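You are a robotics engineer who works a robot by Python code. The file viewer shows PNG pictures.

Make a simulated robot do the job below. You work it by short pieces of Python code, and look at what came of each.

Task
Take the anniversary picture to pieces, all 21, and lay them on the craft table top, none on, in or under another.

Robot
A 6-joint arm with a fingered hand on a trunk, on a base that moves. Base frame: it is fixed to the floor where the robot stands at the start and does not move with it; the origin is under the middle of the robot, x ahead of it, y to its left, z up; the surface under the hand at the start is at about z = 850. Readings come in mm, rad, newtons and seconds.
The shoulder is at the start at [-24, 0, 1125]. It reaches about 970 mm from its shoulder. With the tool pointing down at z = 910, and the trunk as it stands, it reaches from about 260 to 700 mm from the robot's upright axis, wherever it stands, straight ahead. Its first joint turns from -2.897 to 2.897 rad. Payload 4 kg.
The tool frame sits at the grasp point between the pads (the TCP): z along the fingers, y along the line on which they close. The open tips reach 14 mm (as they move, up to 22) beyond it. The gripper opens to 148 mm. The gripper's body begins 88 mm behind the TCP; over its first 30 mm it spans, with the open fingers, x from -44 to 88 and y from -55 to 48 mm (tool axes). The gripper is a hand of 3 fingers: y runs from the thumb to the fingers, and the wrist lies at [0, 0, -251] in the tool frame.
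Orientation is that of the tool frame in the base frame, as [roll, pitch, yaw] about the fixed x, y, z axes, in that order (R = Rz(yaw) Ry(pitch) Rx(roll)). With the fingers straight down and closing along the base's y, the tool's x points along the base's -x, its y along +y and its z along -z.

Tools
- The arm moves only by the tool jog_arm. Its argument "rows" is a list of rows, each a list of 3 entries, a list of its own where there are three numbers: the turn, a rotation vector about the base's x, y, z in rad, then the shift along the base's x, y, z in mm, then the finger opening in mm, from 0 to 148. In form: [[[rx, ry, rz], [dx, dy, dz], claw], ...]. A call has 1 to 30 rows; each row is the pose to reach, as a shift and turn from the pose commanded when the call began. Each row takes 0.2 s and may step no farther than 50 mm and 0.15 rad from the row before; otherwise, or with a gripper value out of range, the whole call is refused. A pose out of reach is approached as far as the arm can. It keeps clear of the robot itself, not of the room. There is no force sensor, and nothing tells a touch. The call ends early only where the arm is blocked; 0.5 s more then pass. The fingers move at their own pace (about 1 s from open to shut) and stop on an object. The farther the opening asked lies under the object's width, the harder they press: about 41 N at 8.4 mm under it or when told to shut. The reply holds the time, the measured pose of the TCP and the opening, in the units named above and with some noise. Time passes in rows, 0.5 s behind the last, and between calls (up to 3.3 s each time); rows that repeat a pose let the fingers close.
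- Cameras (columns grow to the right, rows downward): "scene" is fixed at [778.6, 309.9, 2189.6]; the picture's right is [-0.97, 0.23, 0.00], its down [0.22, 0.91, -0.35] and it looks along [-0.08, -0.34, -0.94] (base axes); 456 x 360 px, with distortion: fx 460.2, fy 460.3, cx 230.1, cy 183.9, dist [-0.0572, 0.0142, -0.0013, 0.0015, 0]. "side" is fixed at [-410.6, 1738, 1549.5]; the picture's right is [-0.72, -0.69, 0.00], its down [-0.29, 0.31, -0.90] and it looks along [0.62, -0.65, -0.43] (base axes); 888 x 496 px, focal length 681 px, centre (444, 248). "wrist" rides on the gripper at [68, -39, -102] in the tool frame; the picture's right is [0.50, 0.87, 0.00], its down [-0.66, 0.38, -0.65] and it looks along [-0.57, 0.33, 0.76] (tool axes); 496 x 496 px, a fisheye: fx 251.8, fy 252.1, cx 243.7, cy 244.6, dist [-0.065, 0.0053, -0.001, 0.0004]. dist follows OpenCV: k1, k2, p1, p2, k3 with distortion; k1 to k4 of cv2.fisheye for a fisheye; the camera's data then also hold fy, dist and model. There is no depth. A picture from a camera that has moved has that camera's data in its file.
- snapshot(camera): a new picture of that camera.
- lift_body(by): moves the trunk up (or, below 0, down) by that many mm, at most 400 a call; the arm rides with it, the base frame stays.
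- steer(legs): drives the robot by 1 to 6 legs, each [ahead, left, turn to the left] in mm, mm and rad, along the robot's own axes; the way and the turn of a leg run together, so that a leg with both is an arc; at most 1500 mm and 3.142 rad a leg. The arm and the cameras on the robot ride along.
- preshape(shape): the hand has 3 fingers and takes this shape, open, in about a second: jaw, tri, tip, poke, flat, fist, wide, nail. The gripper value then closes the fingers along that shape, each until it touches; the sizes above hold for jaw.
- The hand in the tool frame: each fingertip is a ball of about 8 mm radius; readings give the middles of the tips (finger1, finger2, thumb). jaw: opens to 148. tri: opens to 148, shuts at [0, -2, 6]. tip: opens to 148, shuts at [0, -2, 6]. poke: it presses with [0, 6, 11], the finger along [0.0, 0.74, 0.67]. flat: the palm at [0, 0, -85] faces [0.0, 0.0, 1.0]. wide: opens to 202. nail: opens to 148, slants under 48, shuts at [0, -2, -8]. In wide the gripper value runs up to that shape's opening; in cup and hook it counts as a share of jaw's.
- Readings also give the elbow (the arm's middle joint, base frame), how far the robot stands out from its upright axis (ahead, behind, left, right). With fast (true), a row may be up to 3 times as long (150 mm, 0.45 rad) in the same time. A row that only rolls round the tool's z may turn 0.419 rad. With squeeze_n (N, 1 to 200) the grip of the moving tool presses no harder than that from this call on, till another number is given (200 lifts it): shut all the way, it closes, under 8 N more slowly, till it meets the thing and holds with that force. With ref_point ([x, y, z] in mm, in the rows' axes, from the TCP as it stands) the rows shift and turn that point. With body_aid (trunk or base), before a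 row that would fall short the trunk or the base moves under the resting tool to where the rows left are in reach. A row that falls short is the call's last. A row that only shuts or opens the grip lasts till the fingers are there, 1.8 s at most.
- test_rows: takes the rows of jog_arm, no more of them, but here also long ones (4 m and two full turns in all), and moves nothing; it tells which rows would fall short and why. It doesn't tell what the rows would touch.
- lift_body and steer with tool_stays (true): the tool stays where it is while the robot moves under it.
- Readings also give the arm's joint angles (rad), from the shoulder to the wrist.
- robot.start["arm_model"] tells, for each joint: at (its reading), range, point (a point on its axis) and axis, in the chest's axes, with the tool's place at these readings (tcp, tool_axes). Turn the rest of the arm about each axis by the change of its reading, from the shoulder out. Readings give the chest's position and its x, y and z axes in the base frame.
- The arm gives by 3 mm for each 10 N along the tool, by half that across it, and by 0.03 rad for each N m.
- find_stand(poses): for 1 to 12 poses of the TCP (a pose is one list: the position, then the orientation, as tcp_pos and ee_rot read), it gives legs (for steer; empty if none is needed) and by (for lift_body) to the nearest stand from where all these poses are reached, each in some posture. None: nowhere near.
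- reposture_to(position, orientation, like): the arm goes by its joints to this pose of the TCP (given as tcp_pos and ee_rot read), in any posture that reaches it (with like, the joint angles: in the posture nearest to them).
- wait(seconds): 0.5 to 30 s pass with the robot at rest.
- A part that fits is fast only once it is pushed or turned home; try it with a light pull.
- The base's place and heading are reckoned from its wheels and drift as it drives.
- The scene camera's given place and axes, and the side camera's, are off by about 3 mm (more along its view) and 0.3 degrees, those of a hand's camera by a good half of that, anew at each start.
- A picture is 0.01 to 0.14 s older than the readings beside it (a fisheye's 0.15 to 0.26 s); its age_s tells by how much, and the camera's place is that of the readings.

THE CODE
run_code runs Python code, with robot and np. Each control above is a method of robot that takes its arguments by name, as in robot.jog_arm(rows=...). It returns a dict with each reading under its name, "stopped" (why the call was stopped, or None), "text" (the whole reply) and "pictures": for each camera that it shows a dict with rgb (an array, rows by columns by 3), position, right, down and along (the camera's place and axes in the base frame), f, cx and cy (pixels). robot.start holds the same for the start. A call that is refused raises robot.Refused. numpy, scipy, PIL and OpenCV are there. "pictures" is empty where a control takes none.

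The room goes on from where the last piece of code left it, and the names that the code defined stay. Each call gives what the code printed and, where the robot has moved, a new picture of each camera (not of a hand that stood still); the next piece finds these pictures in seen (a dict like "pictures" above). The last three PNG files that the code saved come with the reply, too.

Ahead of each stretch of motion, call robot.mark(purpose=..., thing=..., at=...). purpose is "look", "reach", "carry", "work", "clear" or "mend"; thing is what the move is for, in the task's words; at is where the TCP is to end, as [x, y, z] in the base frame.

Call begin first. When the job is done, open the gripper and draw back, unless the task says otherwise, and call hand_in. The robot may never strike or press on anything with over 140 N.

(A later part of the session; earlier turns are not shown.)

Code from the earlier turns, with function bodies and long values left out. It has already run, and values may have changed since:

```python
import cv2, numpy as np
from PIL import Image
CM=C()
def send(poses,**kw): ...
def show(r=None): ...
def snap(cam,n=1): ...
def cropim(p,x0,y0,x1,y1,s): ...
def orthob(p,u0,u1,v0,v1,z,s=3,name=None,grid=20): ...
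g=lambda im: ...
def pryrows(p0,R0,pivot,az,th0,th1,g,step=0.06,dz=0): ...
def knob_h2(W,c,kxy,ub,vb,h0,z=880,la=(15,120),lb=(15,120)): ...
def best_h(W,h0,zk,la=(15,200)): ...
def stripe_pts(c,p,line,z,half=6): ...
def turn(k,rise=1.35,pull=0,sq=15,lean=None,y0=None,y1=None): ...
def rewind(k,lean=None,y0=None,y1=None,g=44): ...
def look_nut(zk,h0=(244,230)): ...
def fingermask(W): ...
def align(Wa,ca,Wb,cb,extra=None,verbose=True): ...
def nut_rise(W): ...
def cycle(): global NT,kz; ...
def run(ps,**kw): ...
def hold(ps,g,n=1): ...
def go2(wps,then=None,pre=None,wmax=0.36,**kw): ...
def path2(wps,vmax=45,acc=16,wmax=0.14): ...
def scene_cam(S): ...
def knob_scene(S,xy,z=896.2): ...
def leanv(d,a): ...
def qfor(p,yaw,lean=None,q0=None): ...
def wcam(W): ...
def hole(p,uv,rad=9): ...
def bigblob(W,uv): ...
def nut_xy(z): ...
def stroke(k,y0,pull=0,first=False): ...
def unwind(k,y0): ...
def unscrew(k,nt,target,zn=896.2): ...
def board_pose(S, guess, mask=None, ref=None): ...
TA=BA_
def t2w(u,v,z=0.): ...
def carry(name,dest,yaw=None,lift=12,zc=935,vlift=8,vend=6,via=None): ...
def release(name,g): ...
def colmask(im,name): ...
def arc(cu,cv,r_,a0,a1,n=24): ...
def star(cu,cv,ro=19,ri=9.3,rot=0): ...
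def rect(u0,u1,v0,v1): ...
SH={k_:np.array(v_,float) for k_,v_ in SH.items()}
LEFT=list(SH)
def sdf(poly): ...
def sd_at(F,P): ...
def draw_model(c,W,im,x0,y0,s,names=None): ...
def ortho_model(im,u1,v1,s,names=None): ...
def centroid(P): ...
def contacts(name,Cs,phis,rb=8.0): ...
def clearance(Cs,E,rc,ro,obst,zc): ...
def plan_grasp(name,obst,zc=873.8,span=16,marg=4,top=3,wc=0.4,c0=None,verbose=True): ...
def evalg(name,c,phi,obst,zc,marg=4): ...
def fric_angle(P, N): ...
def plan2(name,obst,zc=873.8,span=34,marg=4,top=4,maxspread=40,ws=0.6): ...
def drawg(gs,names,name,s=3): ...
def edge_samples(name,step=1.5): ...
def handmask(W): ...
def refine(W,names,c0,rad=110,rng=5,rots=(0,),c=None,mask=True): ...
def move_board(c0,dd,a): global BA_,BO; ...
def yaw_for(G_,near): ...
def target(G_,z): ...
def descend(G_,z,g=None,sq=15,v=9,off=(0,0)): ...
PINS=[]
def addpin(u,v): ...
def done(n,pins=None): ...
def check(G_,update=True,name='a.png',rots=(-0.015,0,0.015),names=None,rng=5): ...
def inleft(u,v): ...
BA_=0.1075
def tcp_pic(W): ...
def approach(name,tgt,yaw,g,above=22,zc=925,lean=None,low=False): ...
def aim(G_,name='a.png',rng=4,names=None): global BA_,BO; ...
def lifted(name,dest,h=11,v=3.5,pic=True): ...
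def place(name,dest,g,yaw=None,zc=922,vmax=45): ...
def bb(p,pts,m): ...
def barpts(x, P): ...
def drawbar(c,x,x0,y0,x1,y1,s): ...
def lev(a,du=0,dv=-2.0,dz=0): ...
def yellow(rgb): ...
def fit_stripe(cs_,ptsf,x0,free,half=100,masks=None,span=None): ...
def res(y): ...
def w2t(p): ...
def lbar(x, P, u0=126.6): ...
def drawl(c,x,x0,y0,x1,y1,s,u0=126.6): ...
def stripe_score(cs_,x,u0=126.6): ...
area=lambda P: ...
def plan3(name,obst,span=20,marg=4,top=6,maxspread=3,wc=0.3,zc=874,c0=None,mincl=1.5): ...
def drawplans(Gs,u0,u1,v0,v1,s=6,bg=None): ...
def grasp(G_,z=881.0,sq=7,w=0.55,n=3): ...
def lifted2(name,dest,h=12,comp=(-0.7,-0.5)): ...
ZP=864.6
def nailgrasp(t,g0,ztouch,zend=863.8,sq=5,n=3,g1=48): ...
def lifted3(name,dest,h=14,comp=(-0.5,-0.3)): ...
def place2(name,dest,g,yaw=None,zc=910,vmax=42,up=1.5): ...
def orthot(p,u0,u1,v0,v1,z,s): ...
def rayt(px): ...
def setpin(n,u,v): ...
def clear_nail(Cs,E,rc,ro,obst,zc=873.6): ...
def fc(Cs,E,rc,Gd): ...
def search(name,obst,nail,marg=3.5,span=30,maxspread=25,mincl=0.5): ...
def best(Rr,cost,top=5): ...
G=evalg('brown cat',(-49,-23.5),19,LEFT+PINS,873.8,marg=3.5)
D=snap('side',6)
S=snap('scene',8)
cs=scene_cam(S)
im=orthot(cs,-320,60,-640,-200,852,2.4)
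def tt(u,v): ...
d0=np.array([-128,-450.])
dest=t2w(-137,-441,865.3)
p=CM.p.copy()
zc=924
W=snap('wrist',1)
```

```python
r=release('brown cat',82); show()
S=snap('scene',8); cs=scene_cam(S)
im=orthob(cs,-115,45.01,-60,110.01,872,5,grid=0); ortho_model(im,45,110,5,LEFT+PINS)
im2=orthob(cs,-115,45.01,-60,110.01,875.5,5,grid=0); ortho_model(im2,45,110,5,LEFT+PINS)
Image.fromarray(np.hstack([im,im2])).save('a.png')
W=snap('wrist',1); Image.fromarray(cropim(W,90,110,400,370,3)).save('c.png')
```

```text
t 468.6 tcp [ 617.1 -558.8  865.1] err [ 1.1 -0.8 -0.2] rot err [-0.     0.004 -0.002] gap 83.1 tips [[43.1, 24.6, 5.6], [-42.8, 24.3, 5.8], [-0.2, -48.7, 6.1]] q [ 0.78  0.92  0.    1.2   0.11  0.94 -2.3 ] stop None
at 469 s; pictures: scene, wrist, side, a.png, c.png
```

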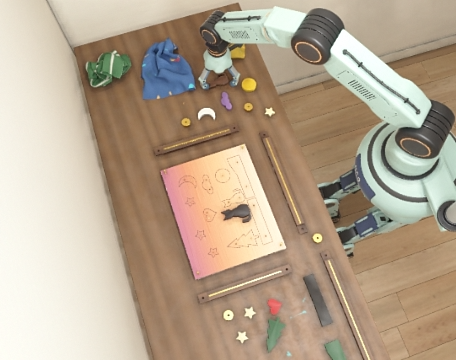

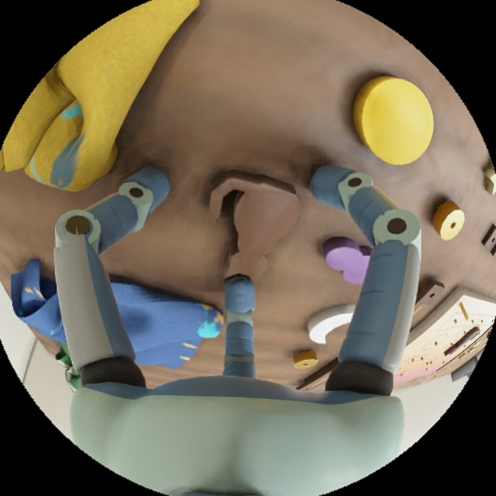

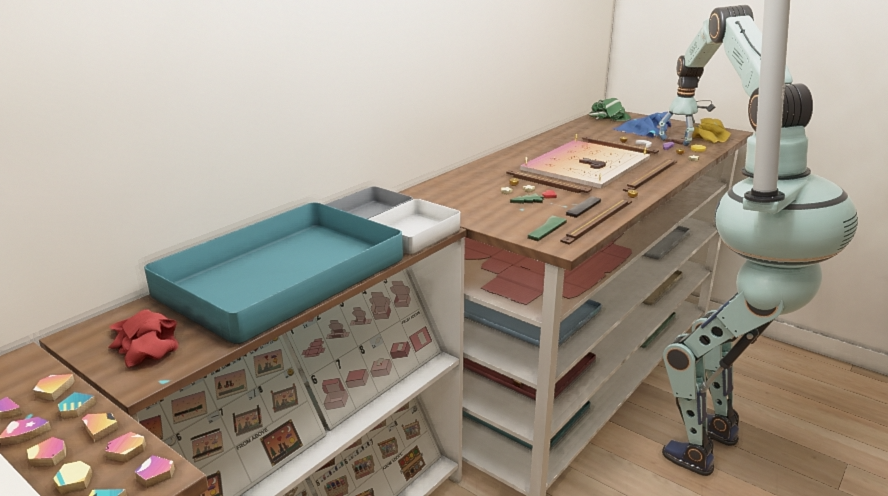

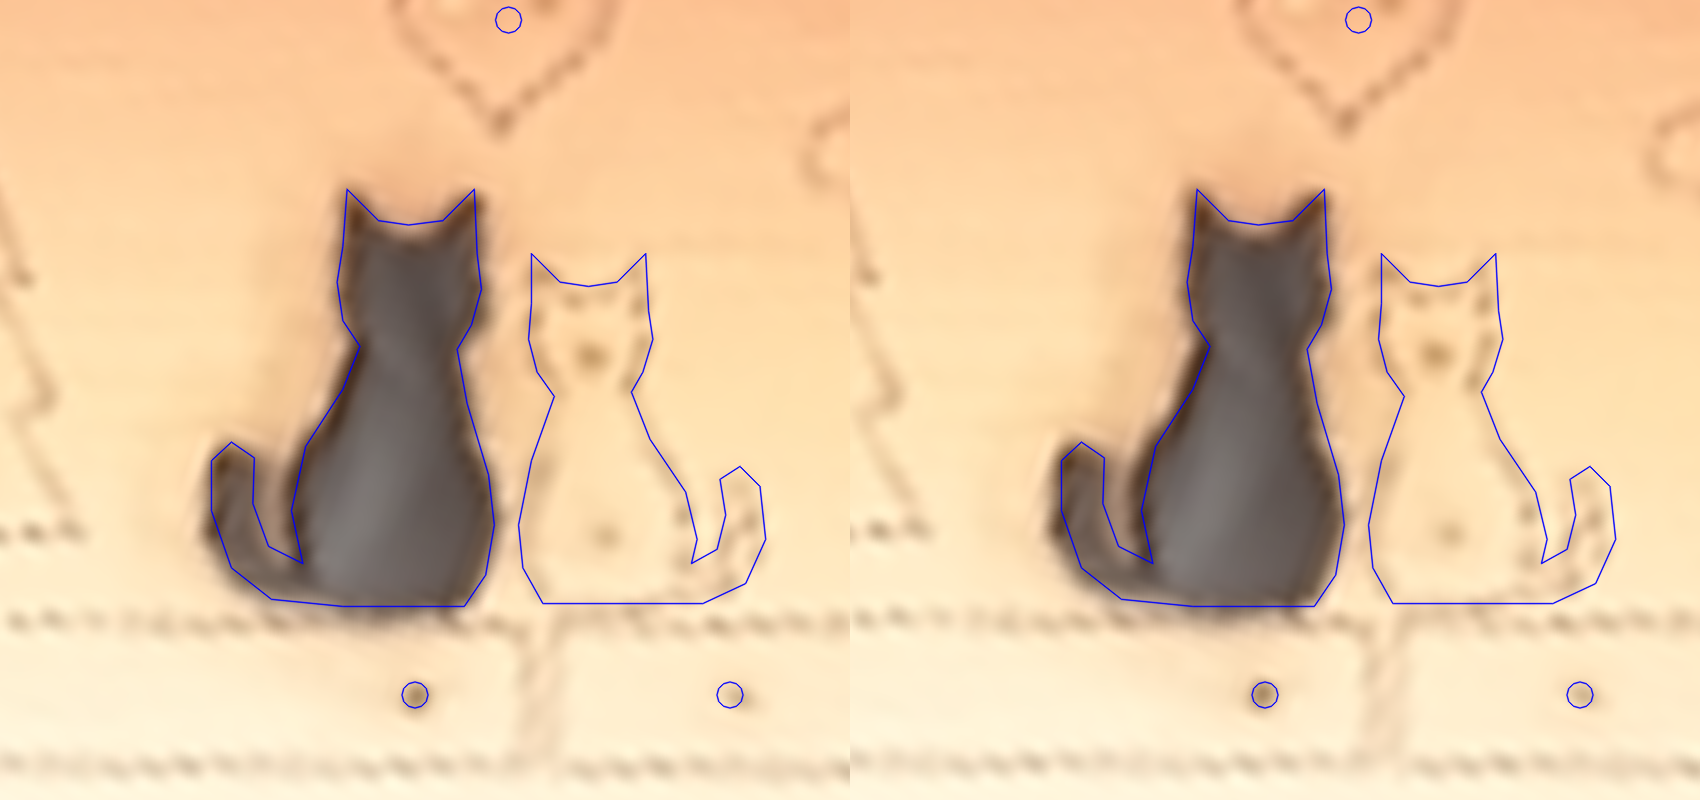

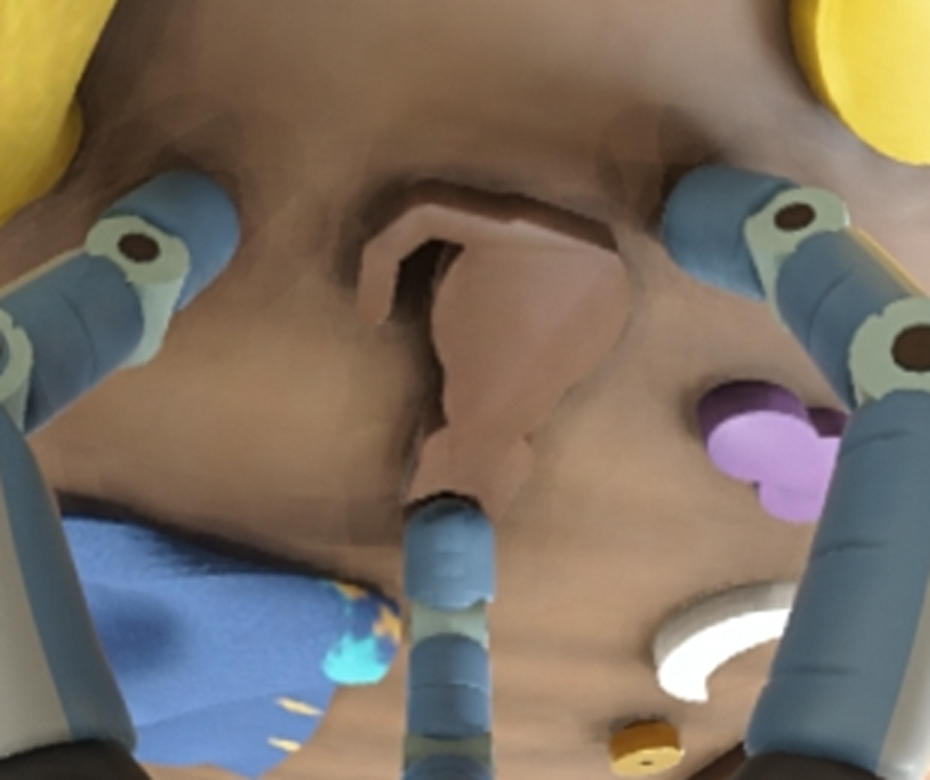

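```python
done('brown cat',pins=[(-26.5,-8.5),(-62,-11.5)]); setpin('pin12',-94,25)
Rr=search('black cat',LEFT+PINS,False,marg=5,span=22,maxspread=20,mincl=2.5)
def bary(Pc,q):
    a,b,c_=Pc[:,0],Pc[:,1],Pc[:,2]; cr=lambda x,y:x[:,0]*y[:,1]-x[:,1]*y[:,0]; A=cr(b-a,c_-a)
    return np.c_[cr(b-q,c_-q),cr(c_-q,a-q),cr(a-q,b-q)]/A[:,None]
bw=bary(Rr['Pc'],np.array([-38,30.]))
cost=Rr['f']+0.6*Rr['ang'].max(1)+0.8*Rr['sp']+60*np.abs(bw).max(1)+100*np.maximum(-bw.min(1),0)
Gs=best(Rr,cost,6)
Image.fromarray(drawplans(Gs,-115,35,-40,100,6,bg=cs)).save('a.png')
```

```text
black cat [-42.5  32.3] phi 99 rc [43.5 41.  60. ] ang [ 9. 22. 12.] fc 1.0 cl 7.8 cost 50.7
  black cat [-39.5  43.3] phi 105 rc [33.5 51.  49.5] ang [15. 14.  8.] fc 2.0 cl 7.7 cost 51.7
  black cat [-46.5  41.3] phi 108 rc [36. 45. 56.] ang [15. 10.  1.] fc 1.0 cl 12.7 cost 51.9
  black cat [-40.5  36.3] phi 111 rc [42. 41. 49.] ang [21. 28.  6.] fc 8.0 cl 2.8 cost 55.6
  black cat [-46.5  35.3] phi 114 rc [42. 38. 55.] ang [ 6. 25.  4.] fc 8.0 cl 4.1 cost 61.5
  black cat [-34.5  38.3] phi 108 rc [39.  46.  43.5] ang [22. 30.  5.] fc 12.0 cl 2.6 cost 62.0
at 469 s; pictures: a.png
```

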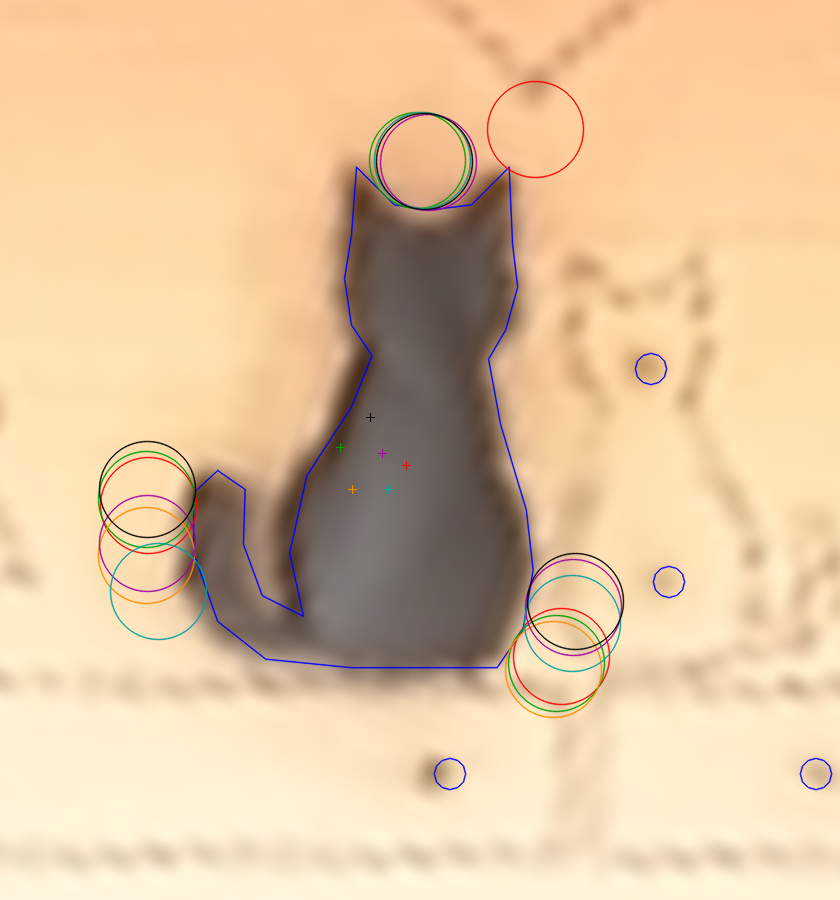

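```python
G=evalg('black cat',(-41.5,41),107,LEFT+PINS,873.8,marg=5)
tg=target(G,880.3); yw=yaw_for(G,CM.yaw); g=float(2*G['ro']-16); print(tg,yw,g)
r=approach('black cat',tg,yw,g,above=22,zc=928); show()
aim(G)
```

```text
black cat (-41.5, 41) 107 rc [36.  47.5 51. ] ang [17. 16.  3.] clear [12.   9.9 20.2]
[666.04054548 -67.18933748 880.9       ] -0.6429915783575617 96.0
t 472.3 tcp [667.9 -67.9 901.3] err [ 1.9 -0.7 -1.6] rot err [0.003 0.001 0.003] gap 94.5 tips [[48.3, 28.3, 6.2], [-47.6, 28.3, 5.7], [0.0, -56.3, 5.9]] q [-0.08  0.53  0.    1.8  -0.01  0.68 -0.83] stop None
board shift [-1.   -1.75] -0.015 score 1.68 188
cmd by hand camera [664.7 -69.7] by scene camera [666.  -67.2] now [666.  -67.2 902.9] tcp in picture [667.  -67.6 901.8]
at 472 s; pictures: scene, wrist, side, a.png
```

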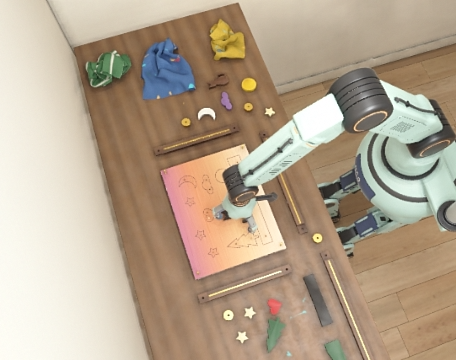

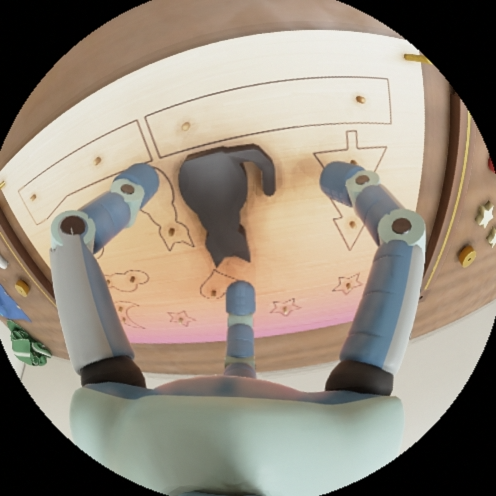

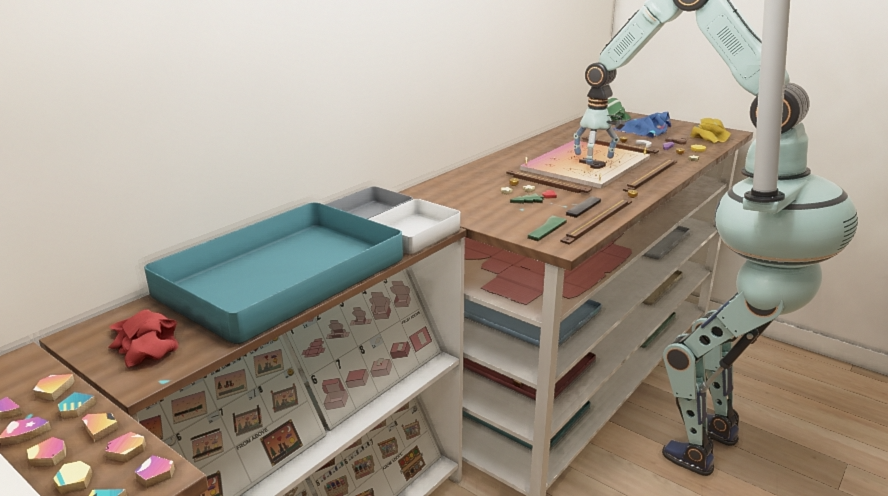

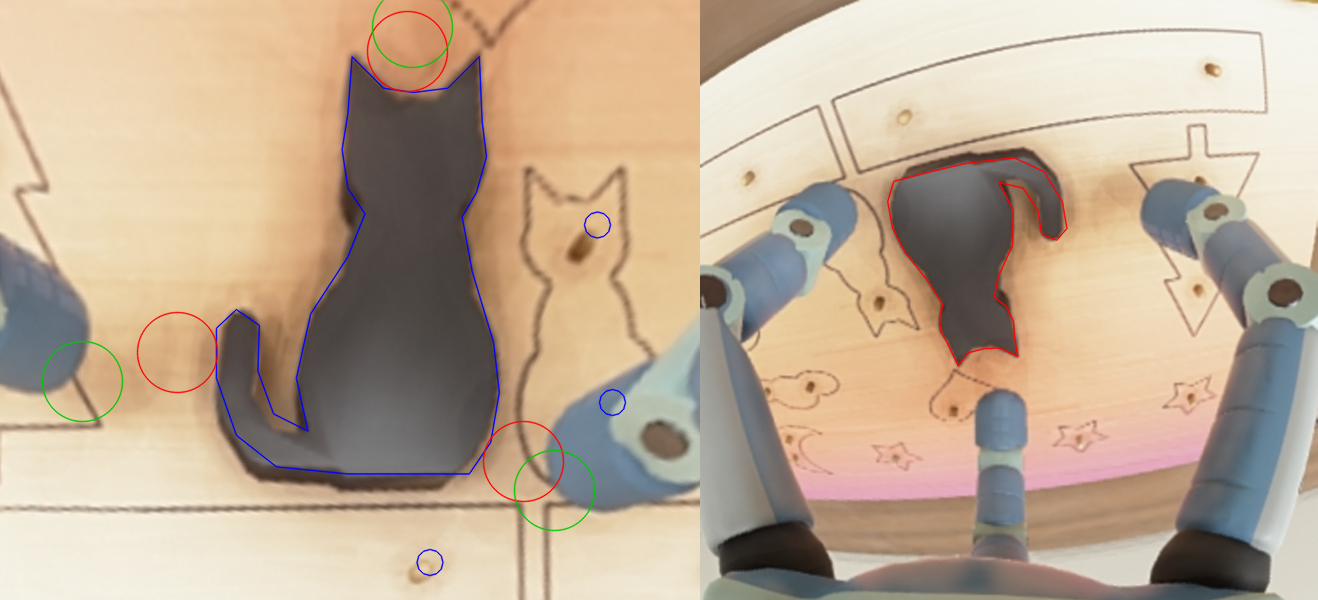

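```python
r=grasp(G,z=880.6,sq=11,w=0.55,n=6)
```

```text
t 475.5 tcp [666.9 -70.1 881.9] err [ 1.6 -1.6  1.3] rot err [ 0.001 -0.005  0.   ] gap 68.7 tips [[28.9, 16.7, 4.3], [-38.5, 21.8, 4.9], [0.2, -43.0, 5.1]] q [-0.08  0.57  0.    1.81 -0.02  0.63 -0.83] stop None
at 476 s; pictures: scene, wrist, side, c.png
```

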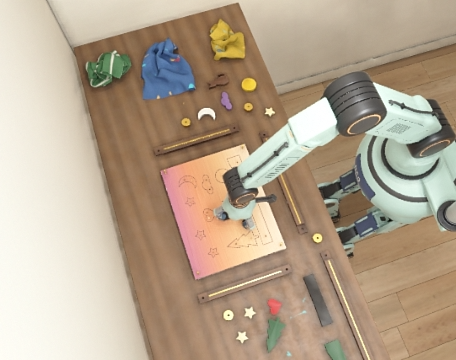

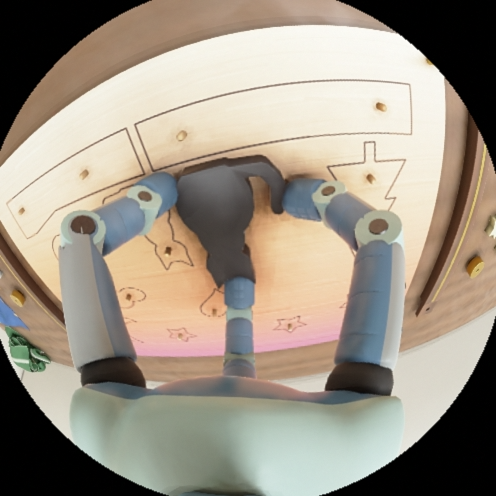

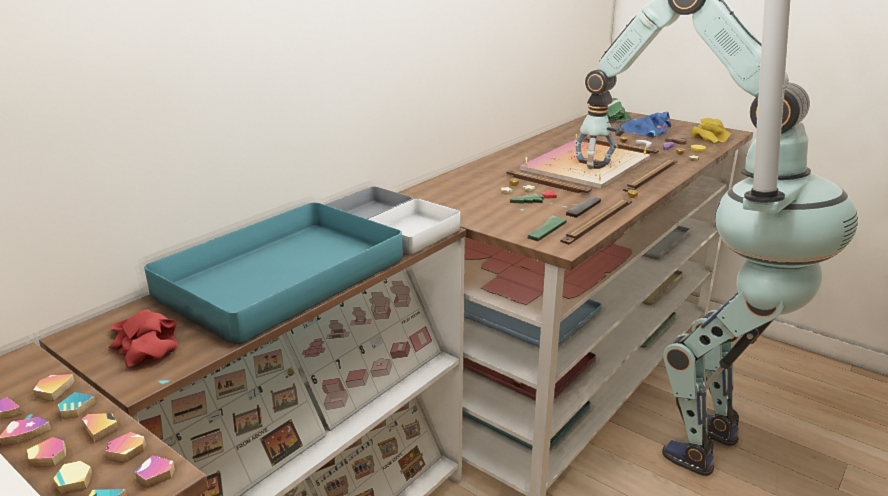

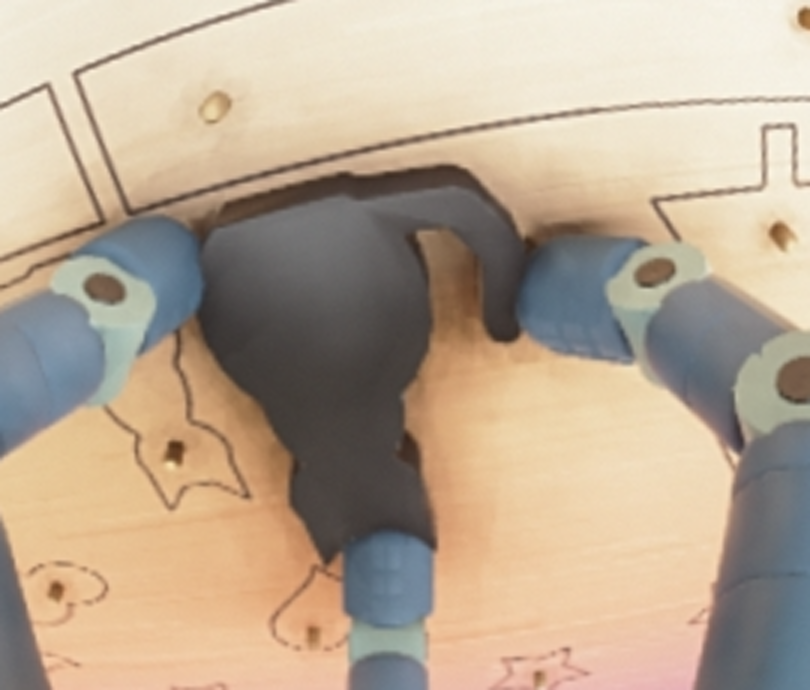

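```python
dest=t2w(-88,512,865.4); print(dest, np.linalg.norm(dest[:2]-t2w(-552,42,0)[:2]))
r=lifted2('black cat',dest,h=14,comp=(0.2,-0.7))
D=snap('side',6); Image.fromarray(cropim(D,560,120,640,180,12)).save('c.png')
```

```text
[585.65965466 395.78684138 865.4       ] 660.4513608131941
t 477.1 tcp [666.4 -71.3 894.8] err [ 0.9 -2.1  0.2] rot err [0.002 0.001 0.002] gap 66.5 tips [[30.1, 16.7, 4.5], [-37.1, 22.7, 5.7], [-0.2, -42.2, 6.1]] q [-0.08  0.54  0.    1.8  -0.01  0.66 -0.84] stop None
at 477 s; pictures: scene, wrist, side, b.png, c.png
```

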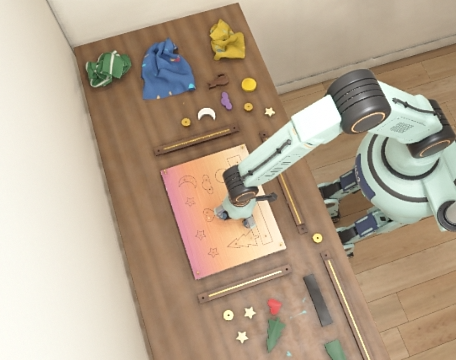

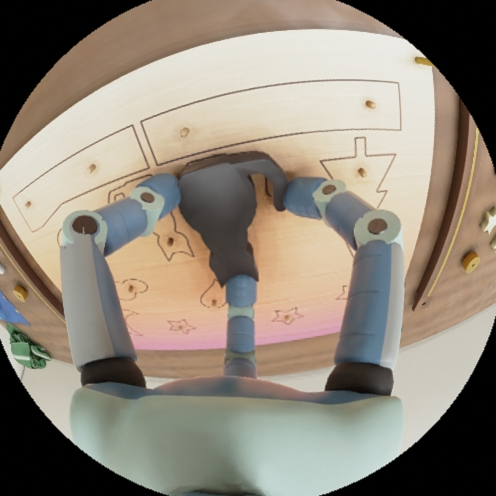

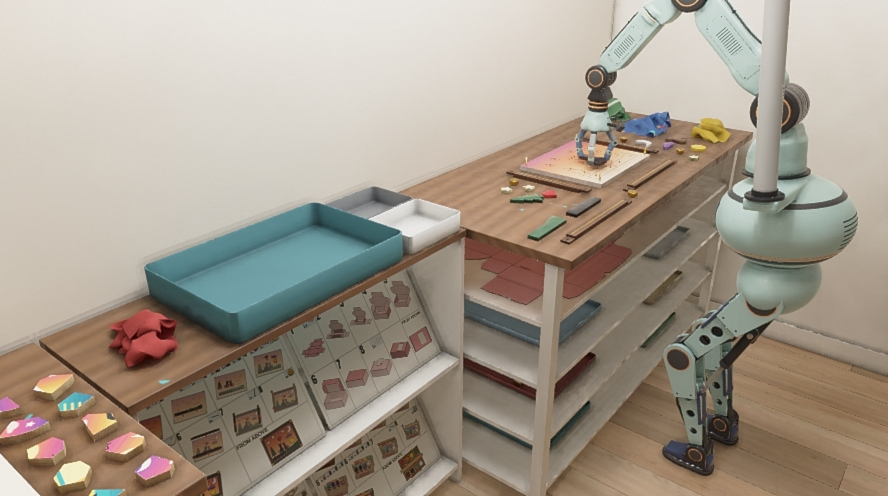

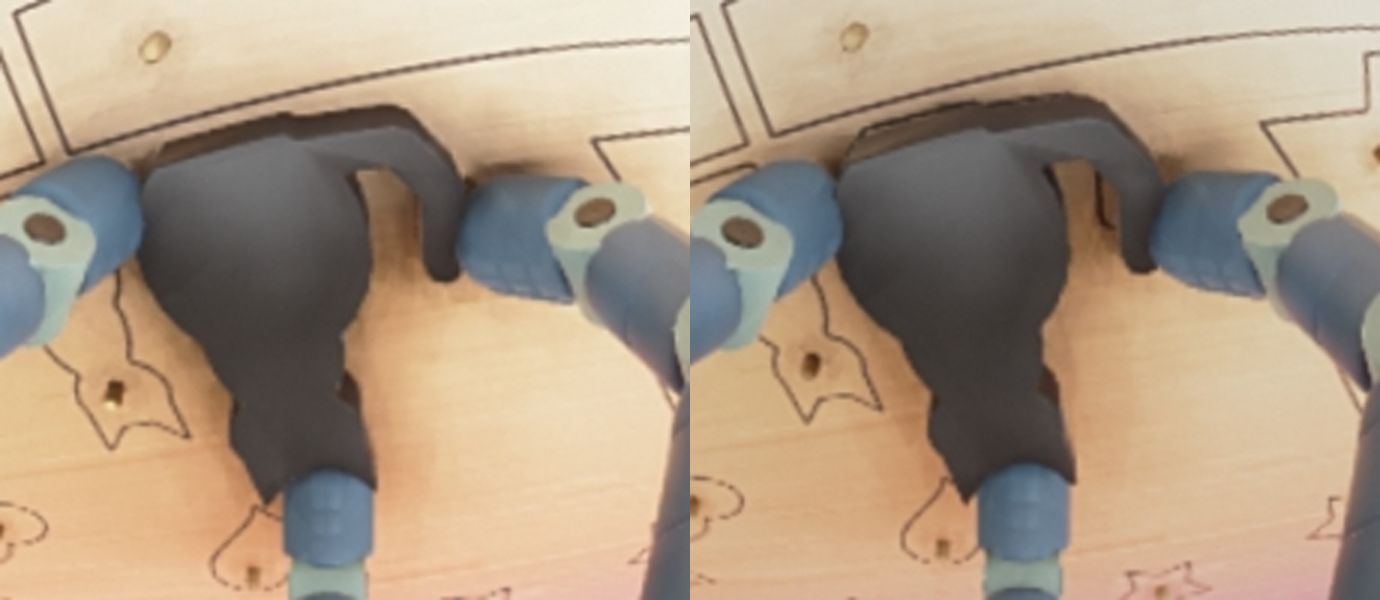

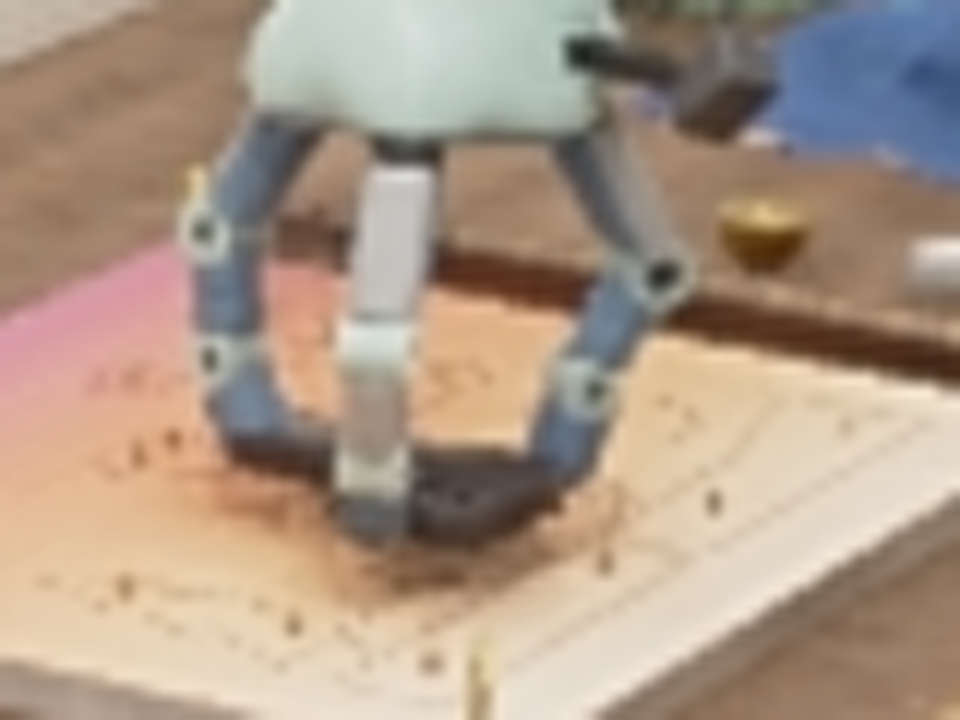

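```python
p=CM.p.copy(); zc=924
r=go2([dict(p=[p[0],p[1],zc],b=max(zc-p[2]-8,1),bb=35,v=22),dict(p=[dest[0],dest[1],zc-4],b=28,ba=40,yaw=CM.yaw+(TA-BA_),v=38),dict(p=dest+[0,0,9],v=22),dict(p=dest,v=5)]); show()
W=snap('wrist',1); Image.fromarray(cropim(W,90,110,400,370,3)).save('c.png')
```

```text
t 481.4 tcp [585.7 395.3 865.5] err [ 0.  -0.5  0.1] rot err [ 0.    -0.003 -0.   ] gap 65.9 tips [[30.1, 16.7, 4.5], [-37.0, 22.4, 5.5], [-0.2, -42.2, 6.1]] q [-0.87  1.    0.    1.05 -0.12  1.01  0.04] stop None
at 481 s; pictures: scene, wrist, side, c.png
```

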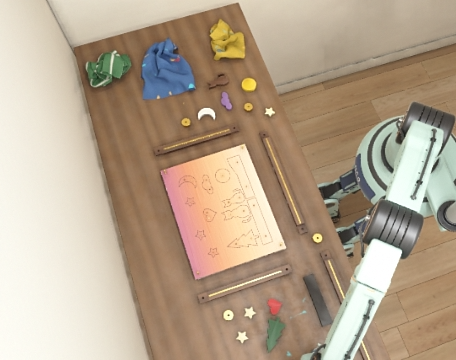

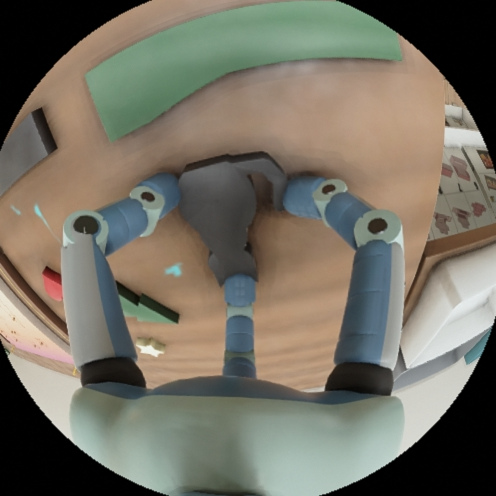

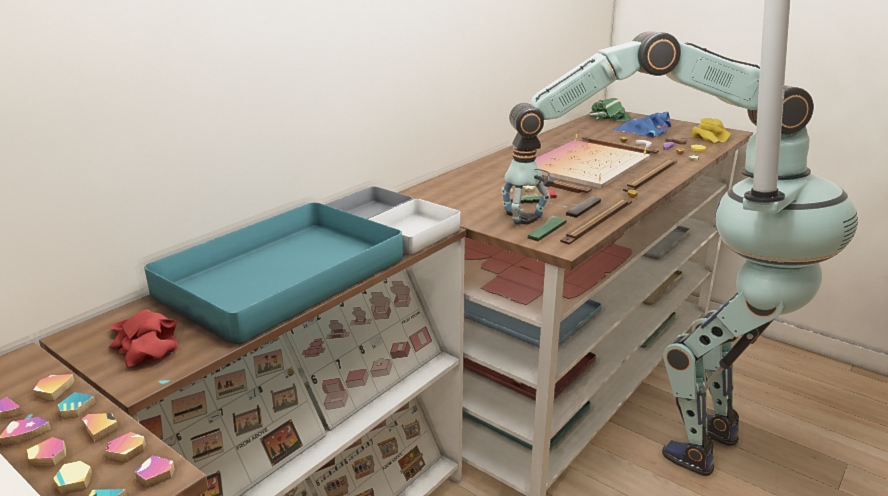

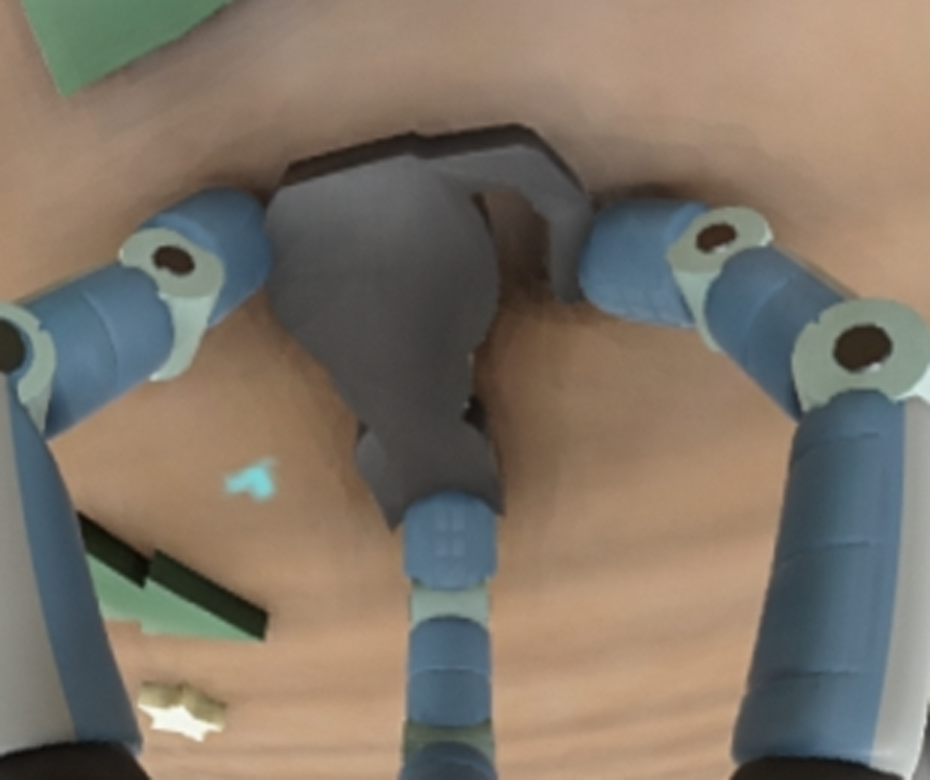

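```python
end=np.array([500,340,1010.])
robot.mark(purpose='clear',thing='black cat',at=[float(a) for a in end])
r=send([(CM.p,CM.R,88)]); show()
done('black cat')
p=CM.p.copy()
r=go2([dict(p=[p[0],p[1],950],g=100,b=45,bb=40,v=30),dict(p=end,g=120,v=40)]); show()
S=snap('scene',10); cs=scene_cam(S)
Image.fromarray(orthot(cs,-330,200,-560,520,855,1.5)).save('a.png')
W=snap('wrist',4); c=wcam(W)
Image.fromarray(orthot(c,-330,120,200,680,857,2.2)).save('b.png')
D=snap('side',10); Image.fromarray(cropim(D,480,100,760,270,5)).save('c.png')
```

```text
t 482.8 tcp [585.6 395.1 865.7] err [-0.1 -0.7  0.3] rot err [ 0.001 -0.002 -0.   ] gap 89.2 tips [[46.3, 27.4, 5.9], [-45.9, 26.4, 5.9], [-0.3, -52.3, 5.0]] q [-0.87  1.    0.    1.06 -0.12  1.01  0.03] stop None
t 484.8 tcp [ 499.7  339.8 1009.7] err [-0.3 -0.2 -0.3] rot err [ 0.    -0.005 -0.   ] gap 118.8 tips [[58.1, 34.4, 6.0], [-57.6, 33.9, 5.6], [-0.4, -68.1, 5.2]] q [-0.96  0.54  0.    1.5  -0.13  1.03  0.12] stop None
at 485 s; pictures: scene, wrist, side, a.png, b.png, c.png
```

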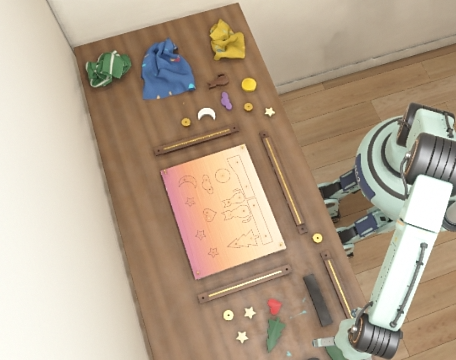

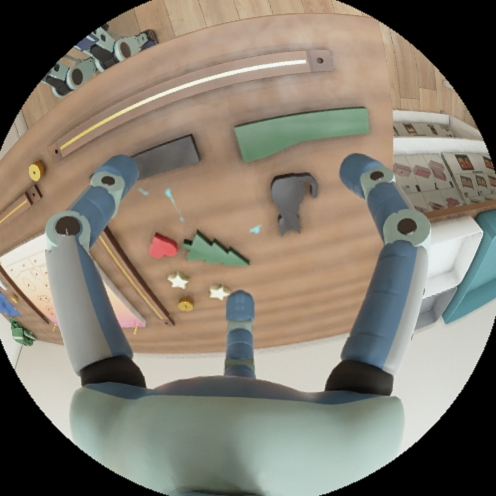

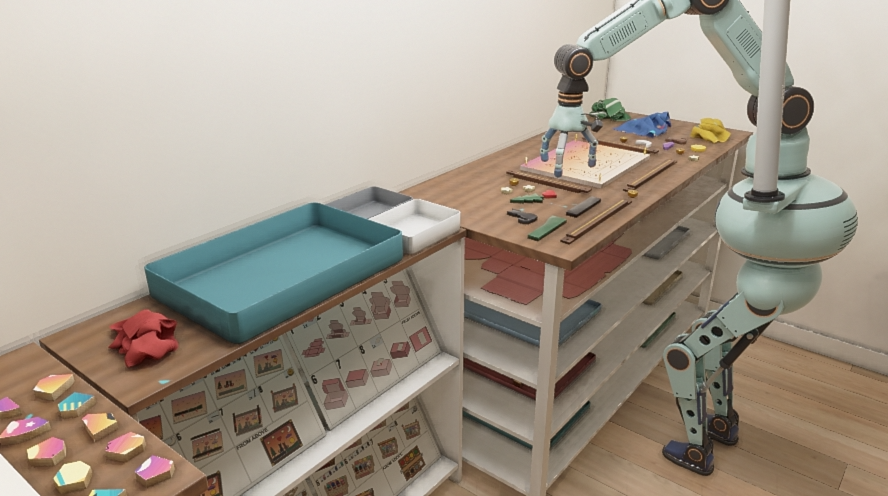

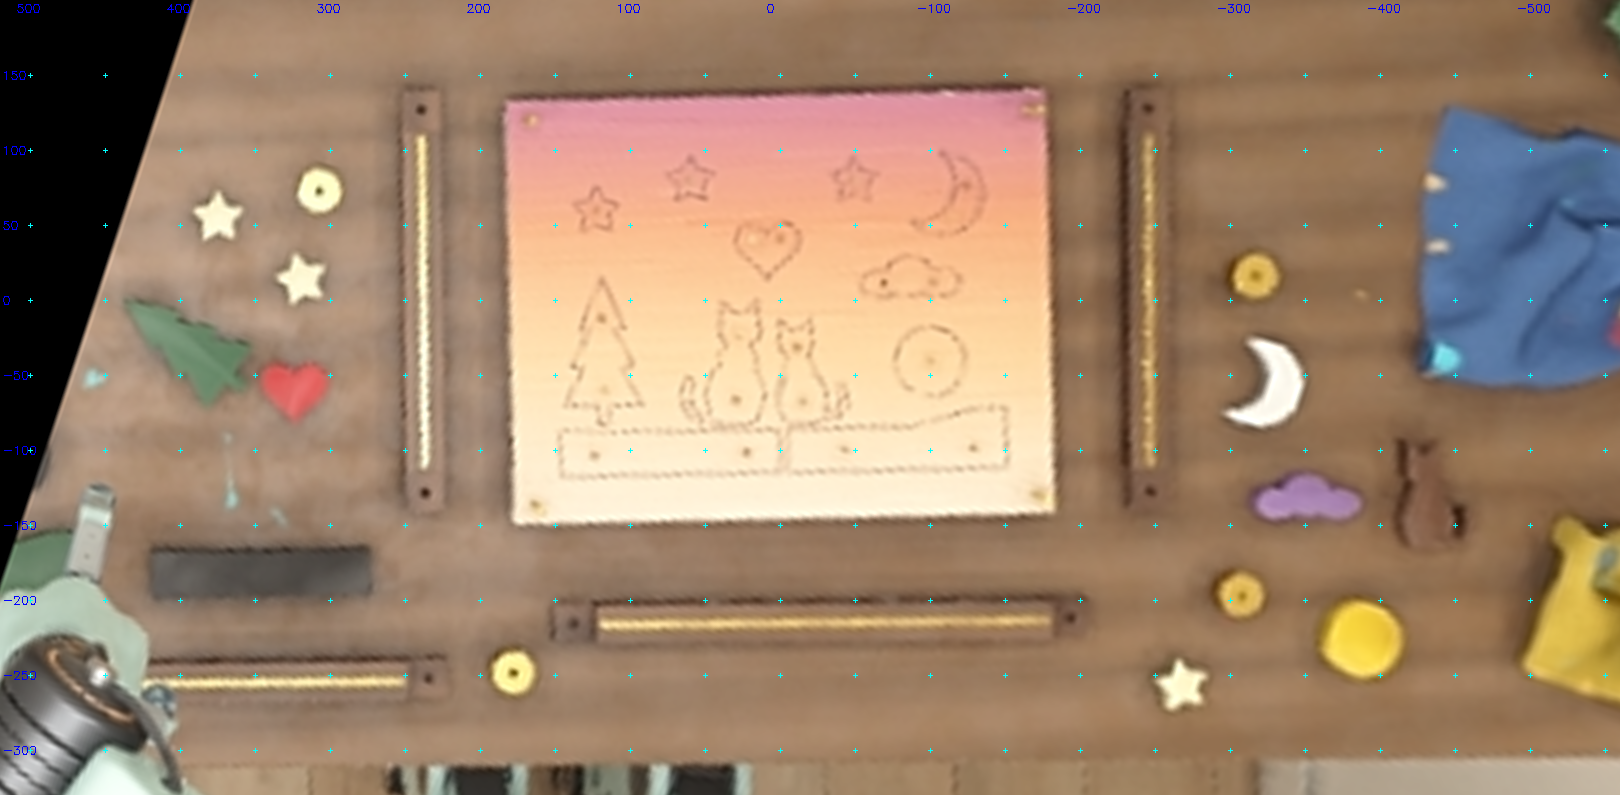

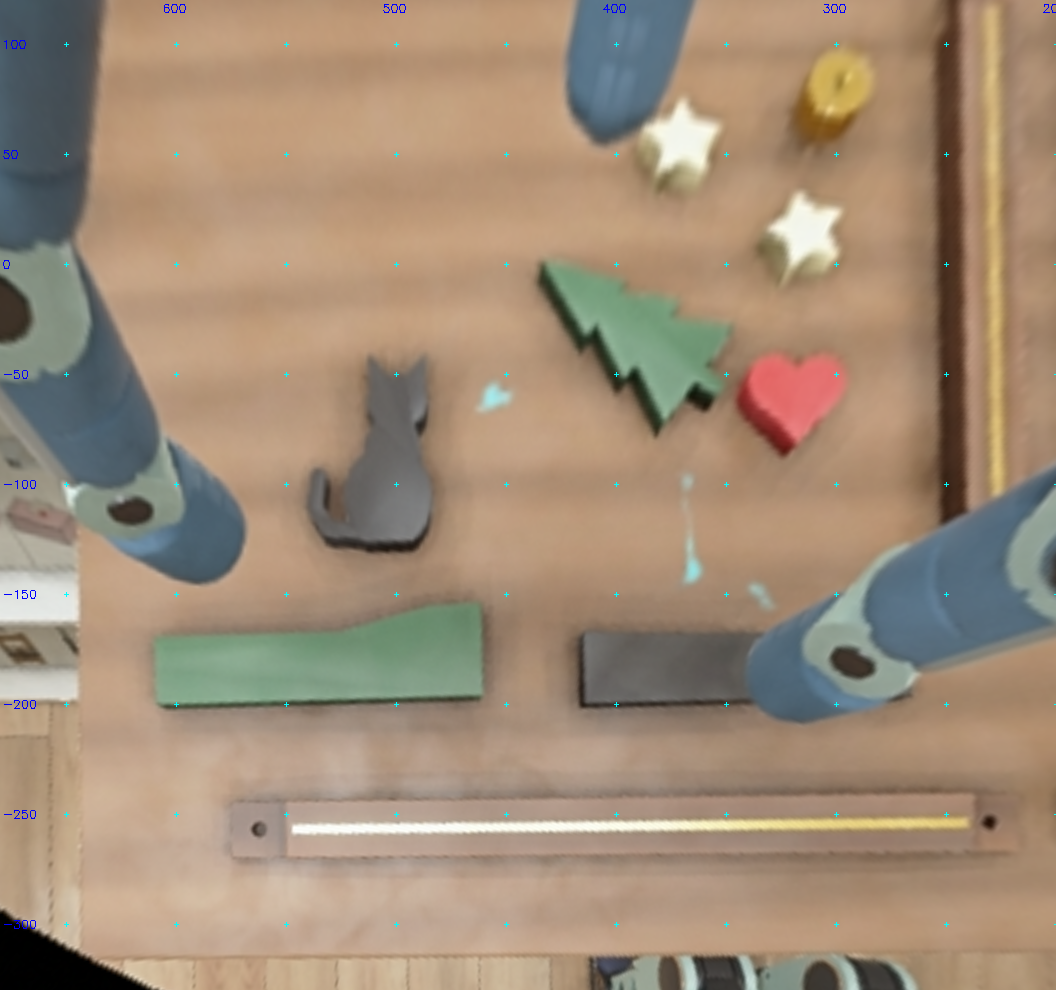

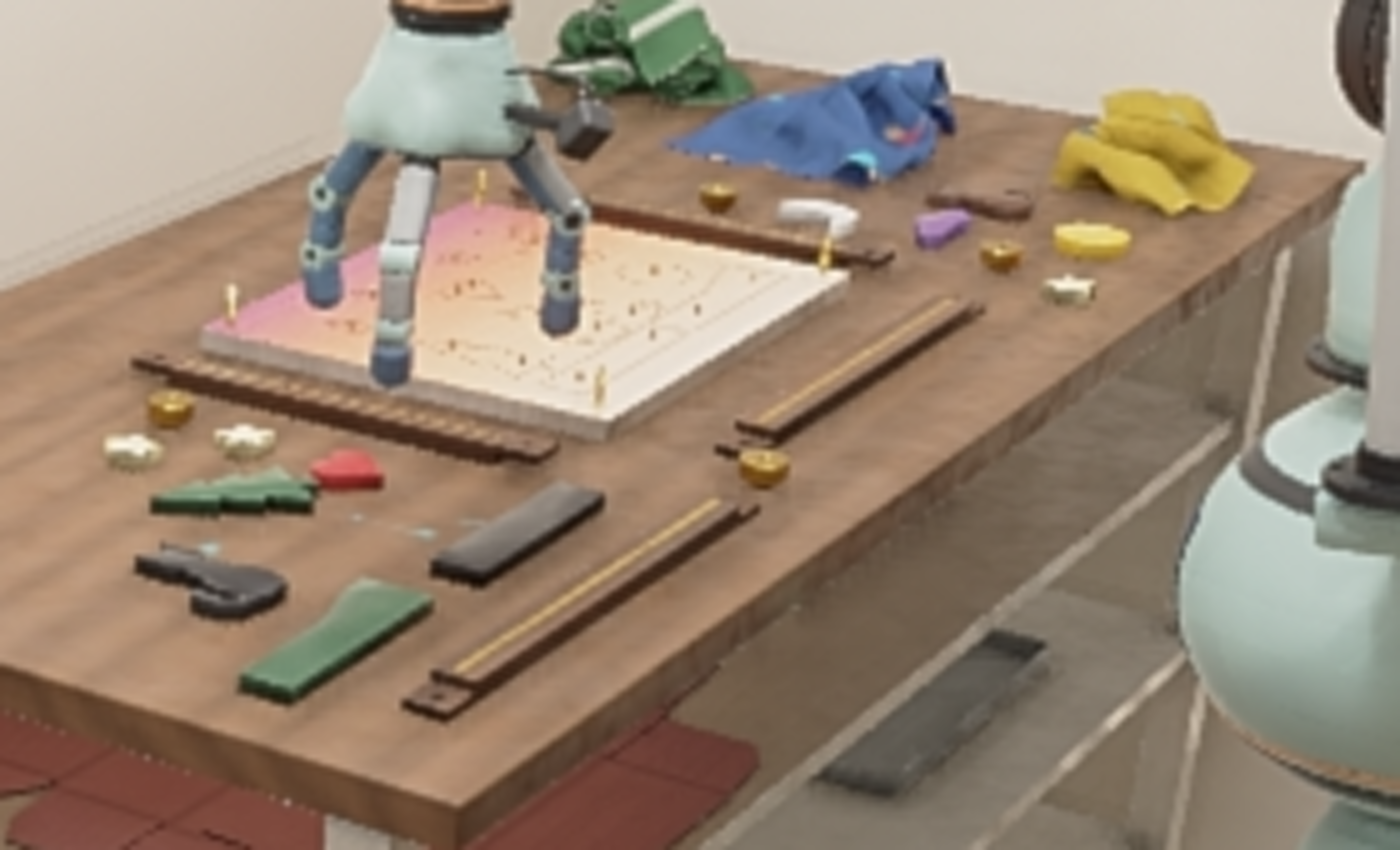

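Request:
hand_in()

```text
Handed in.
```

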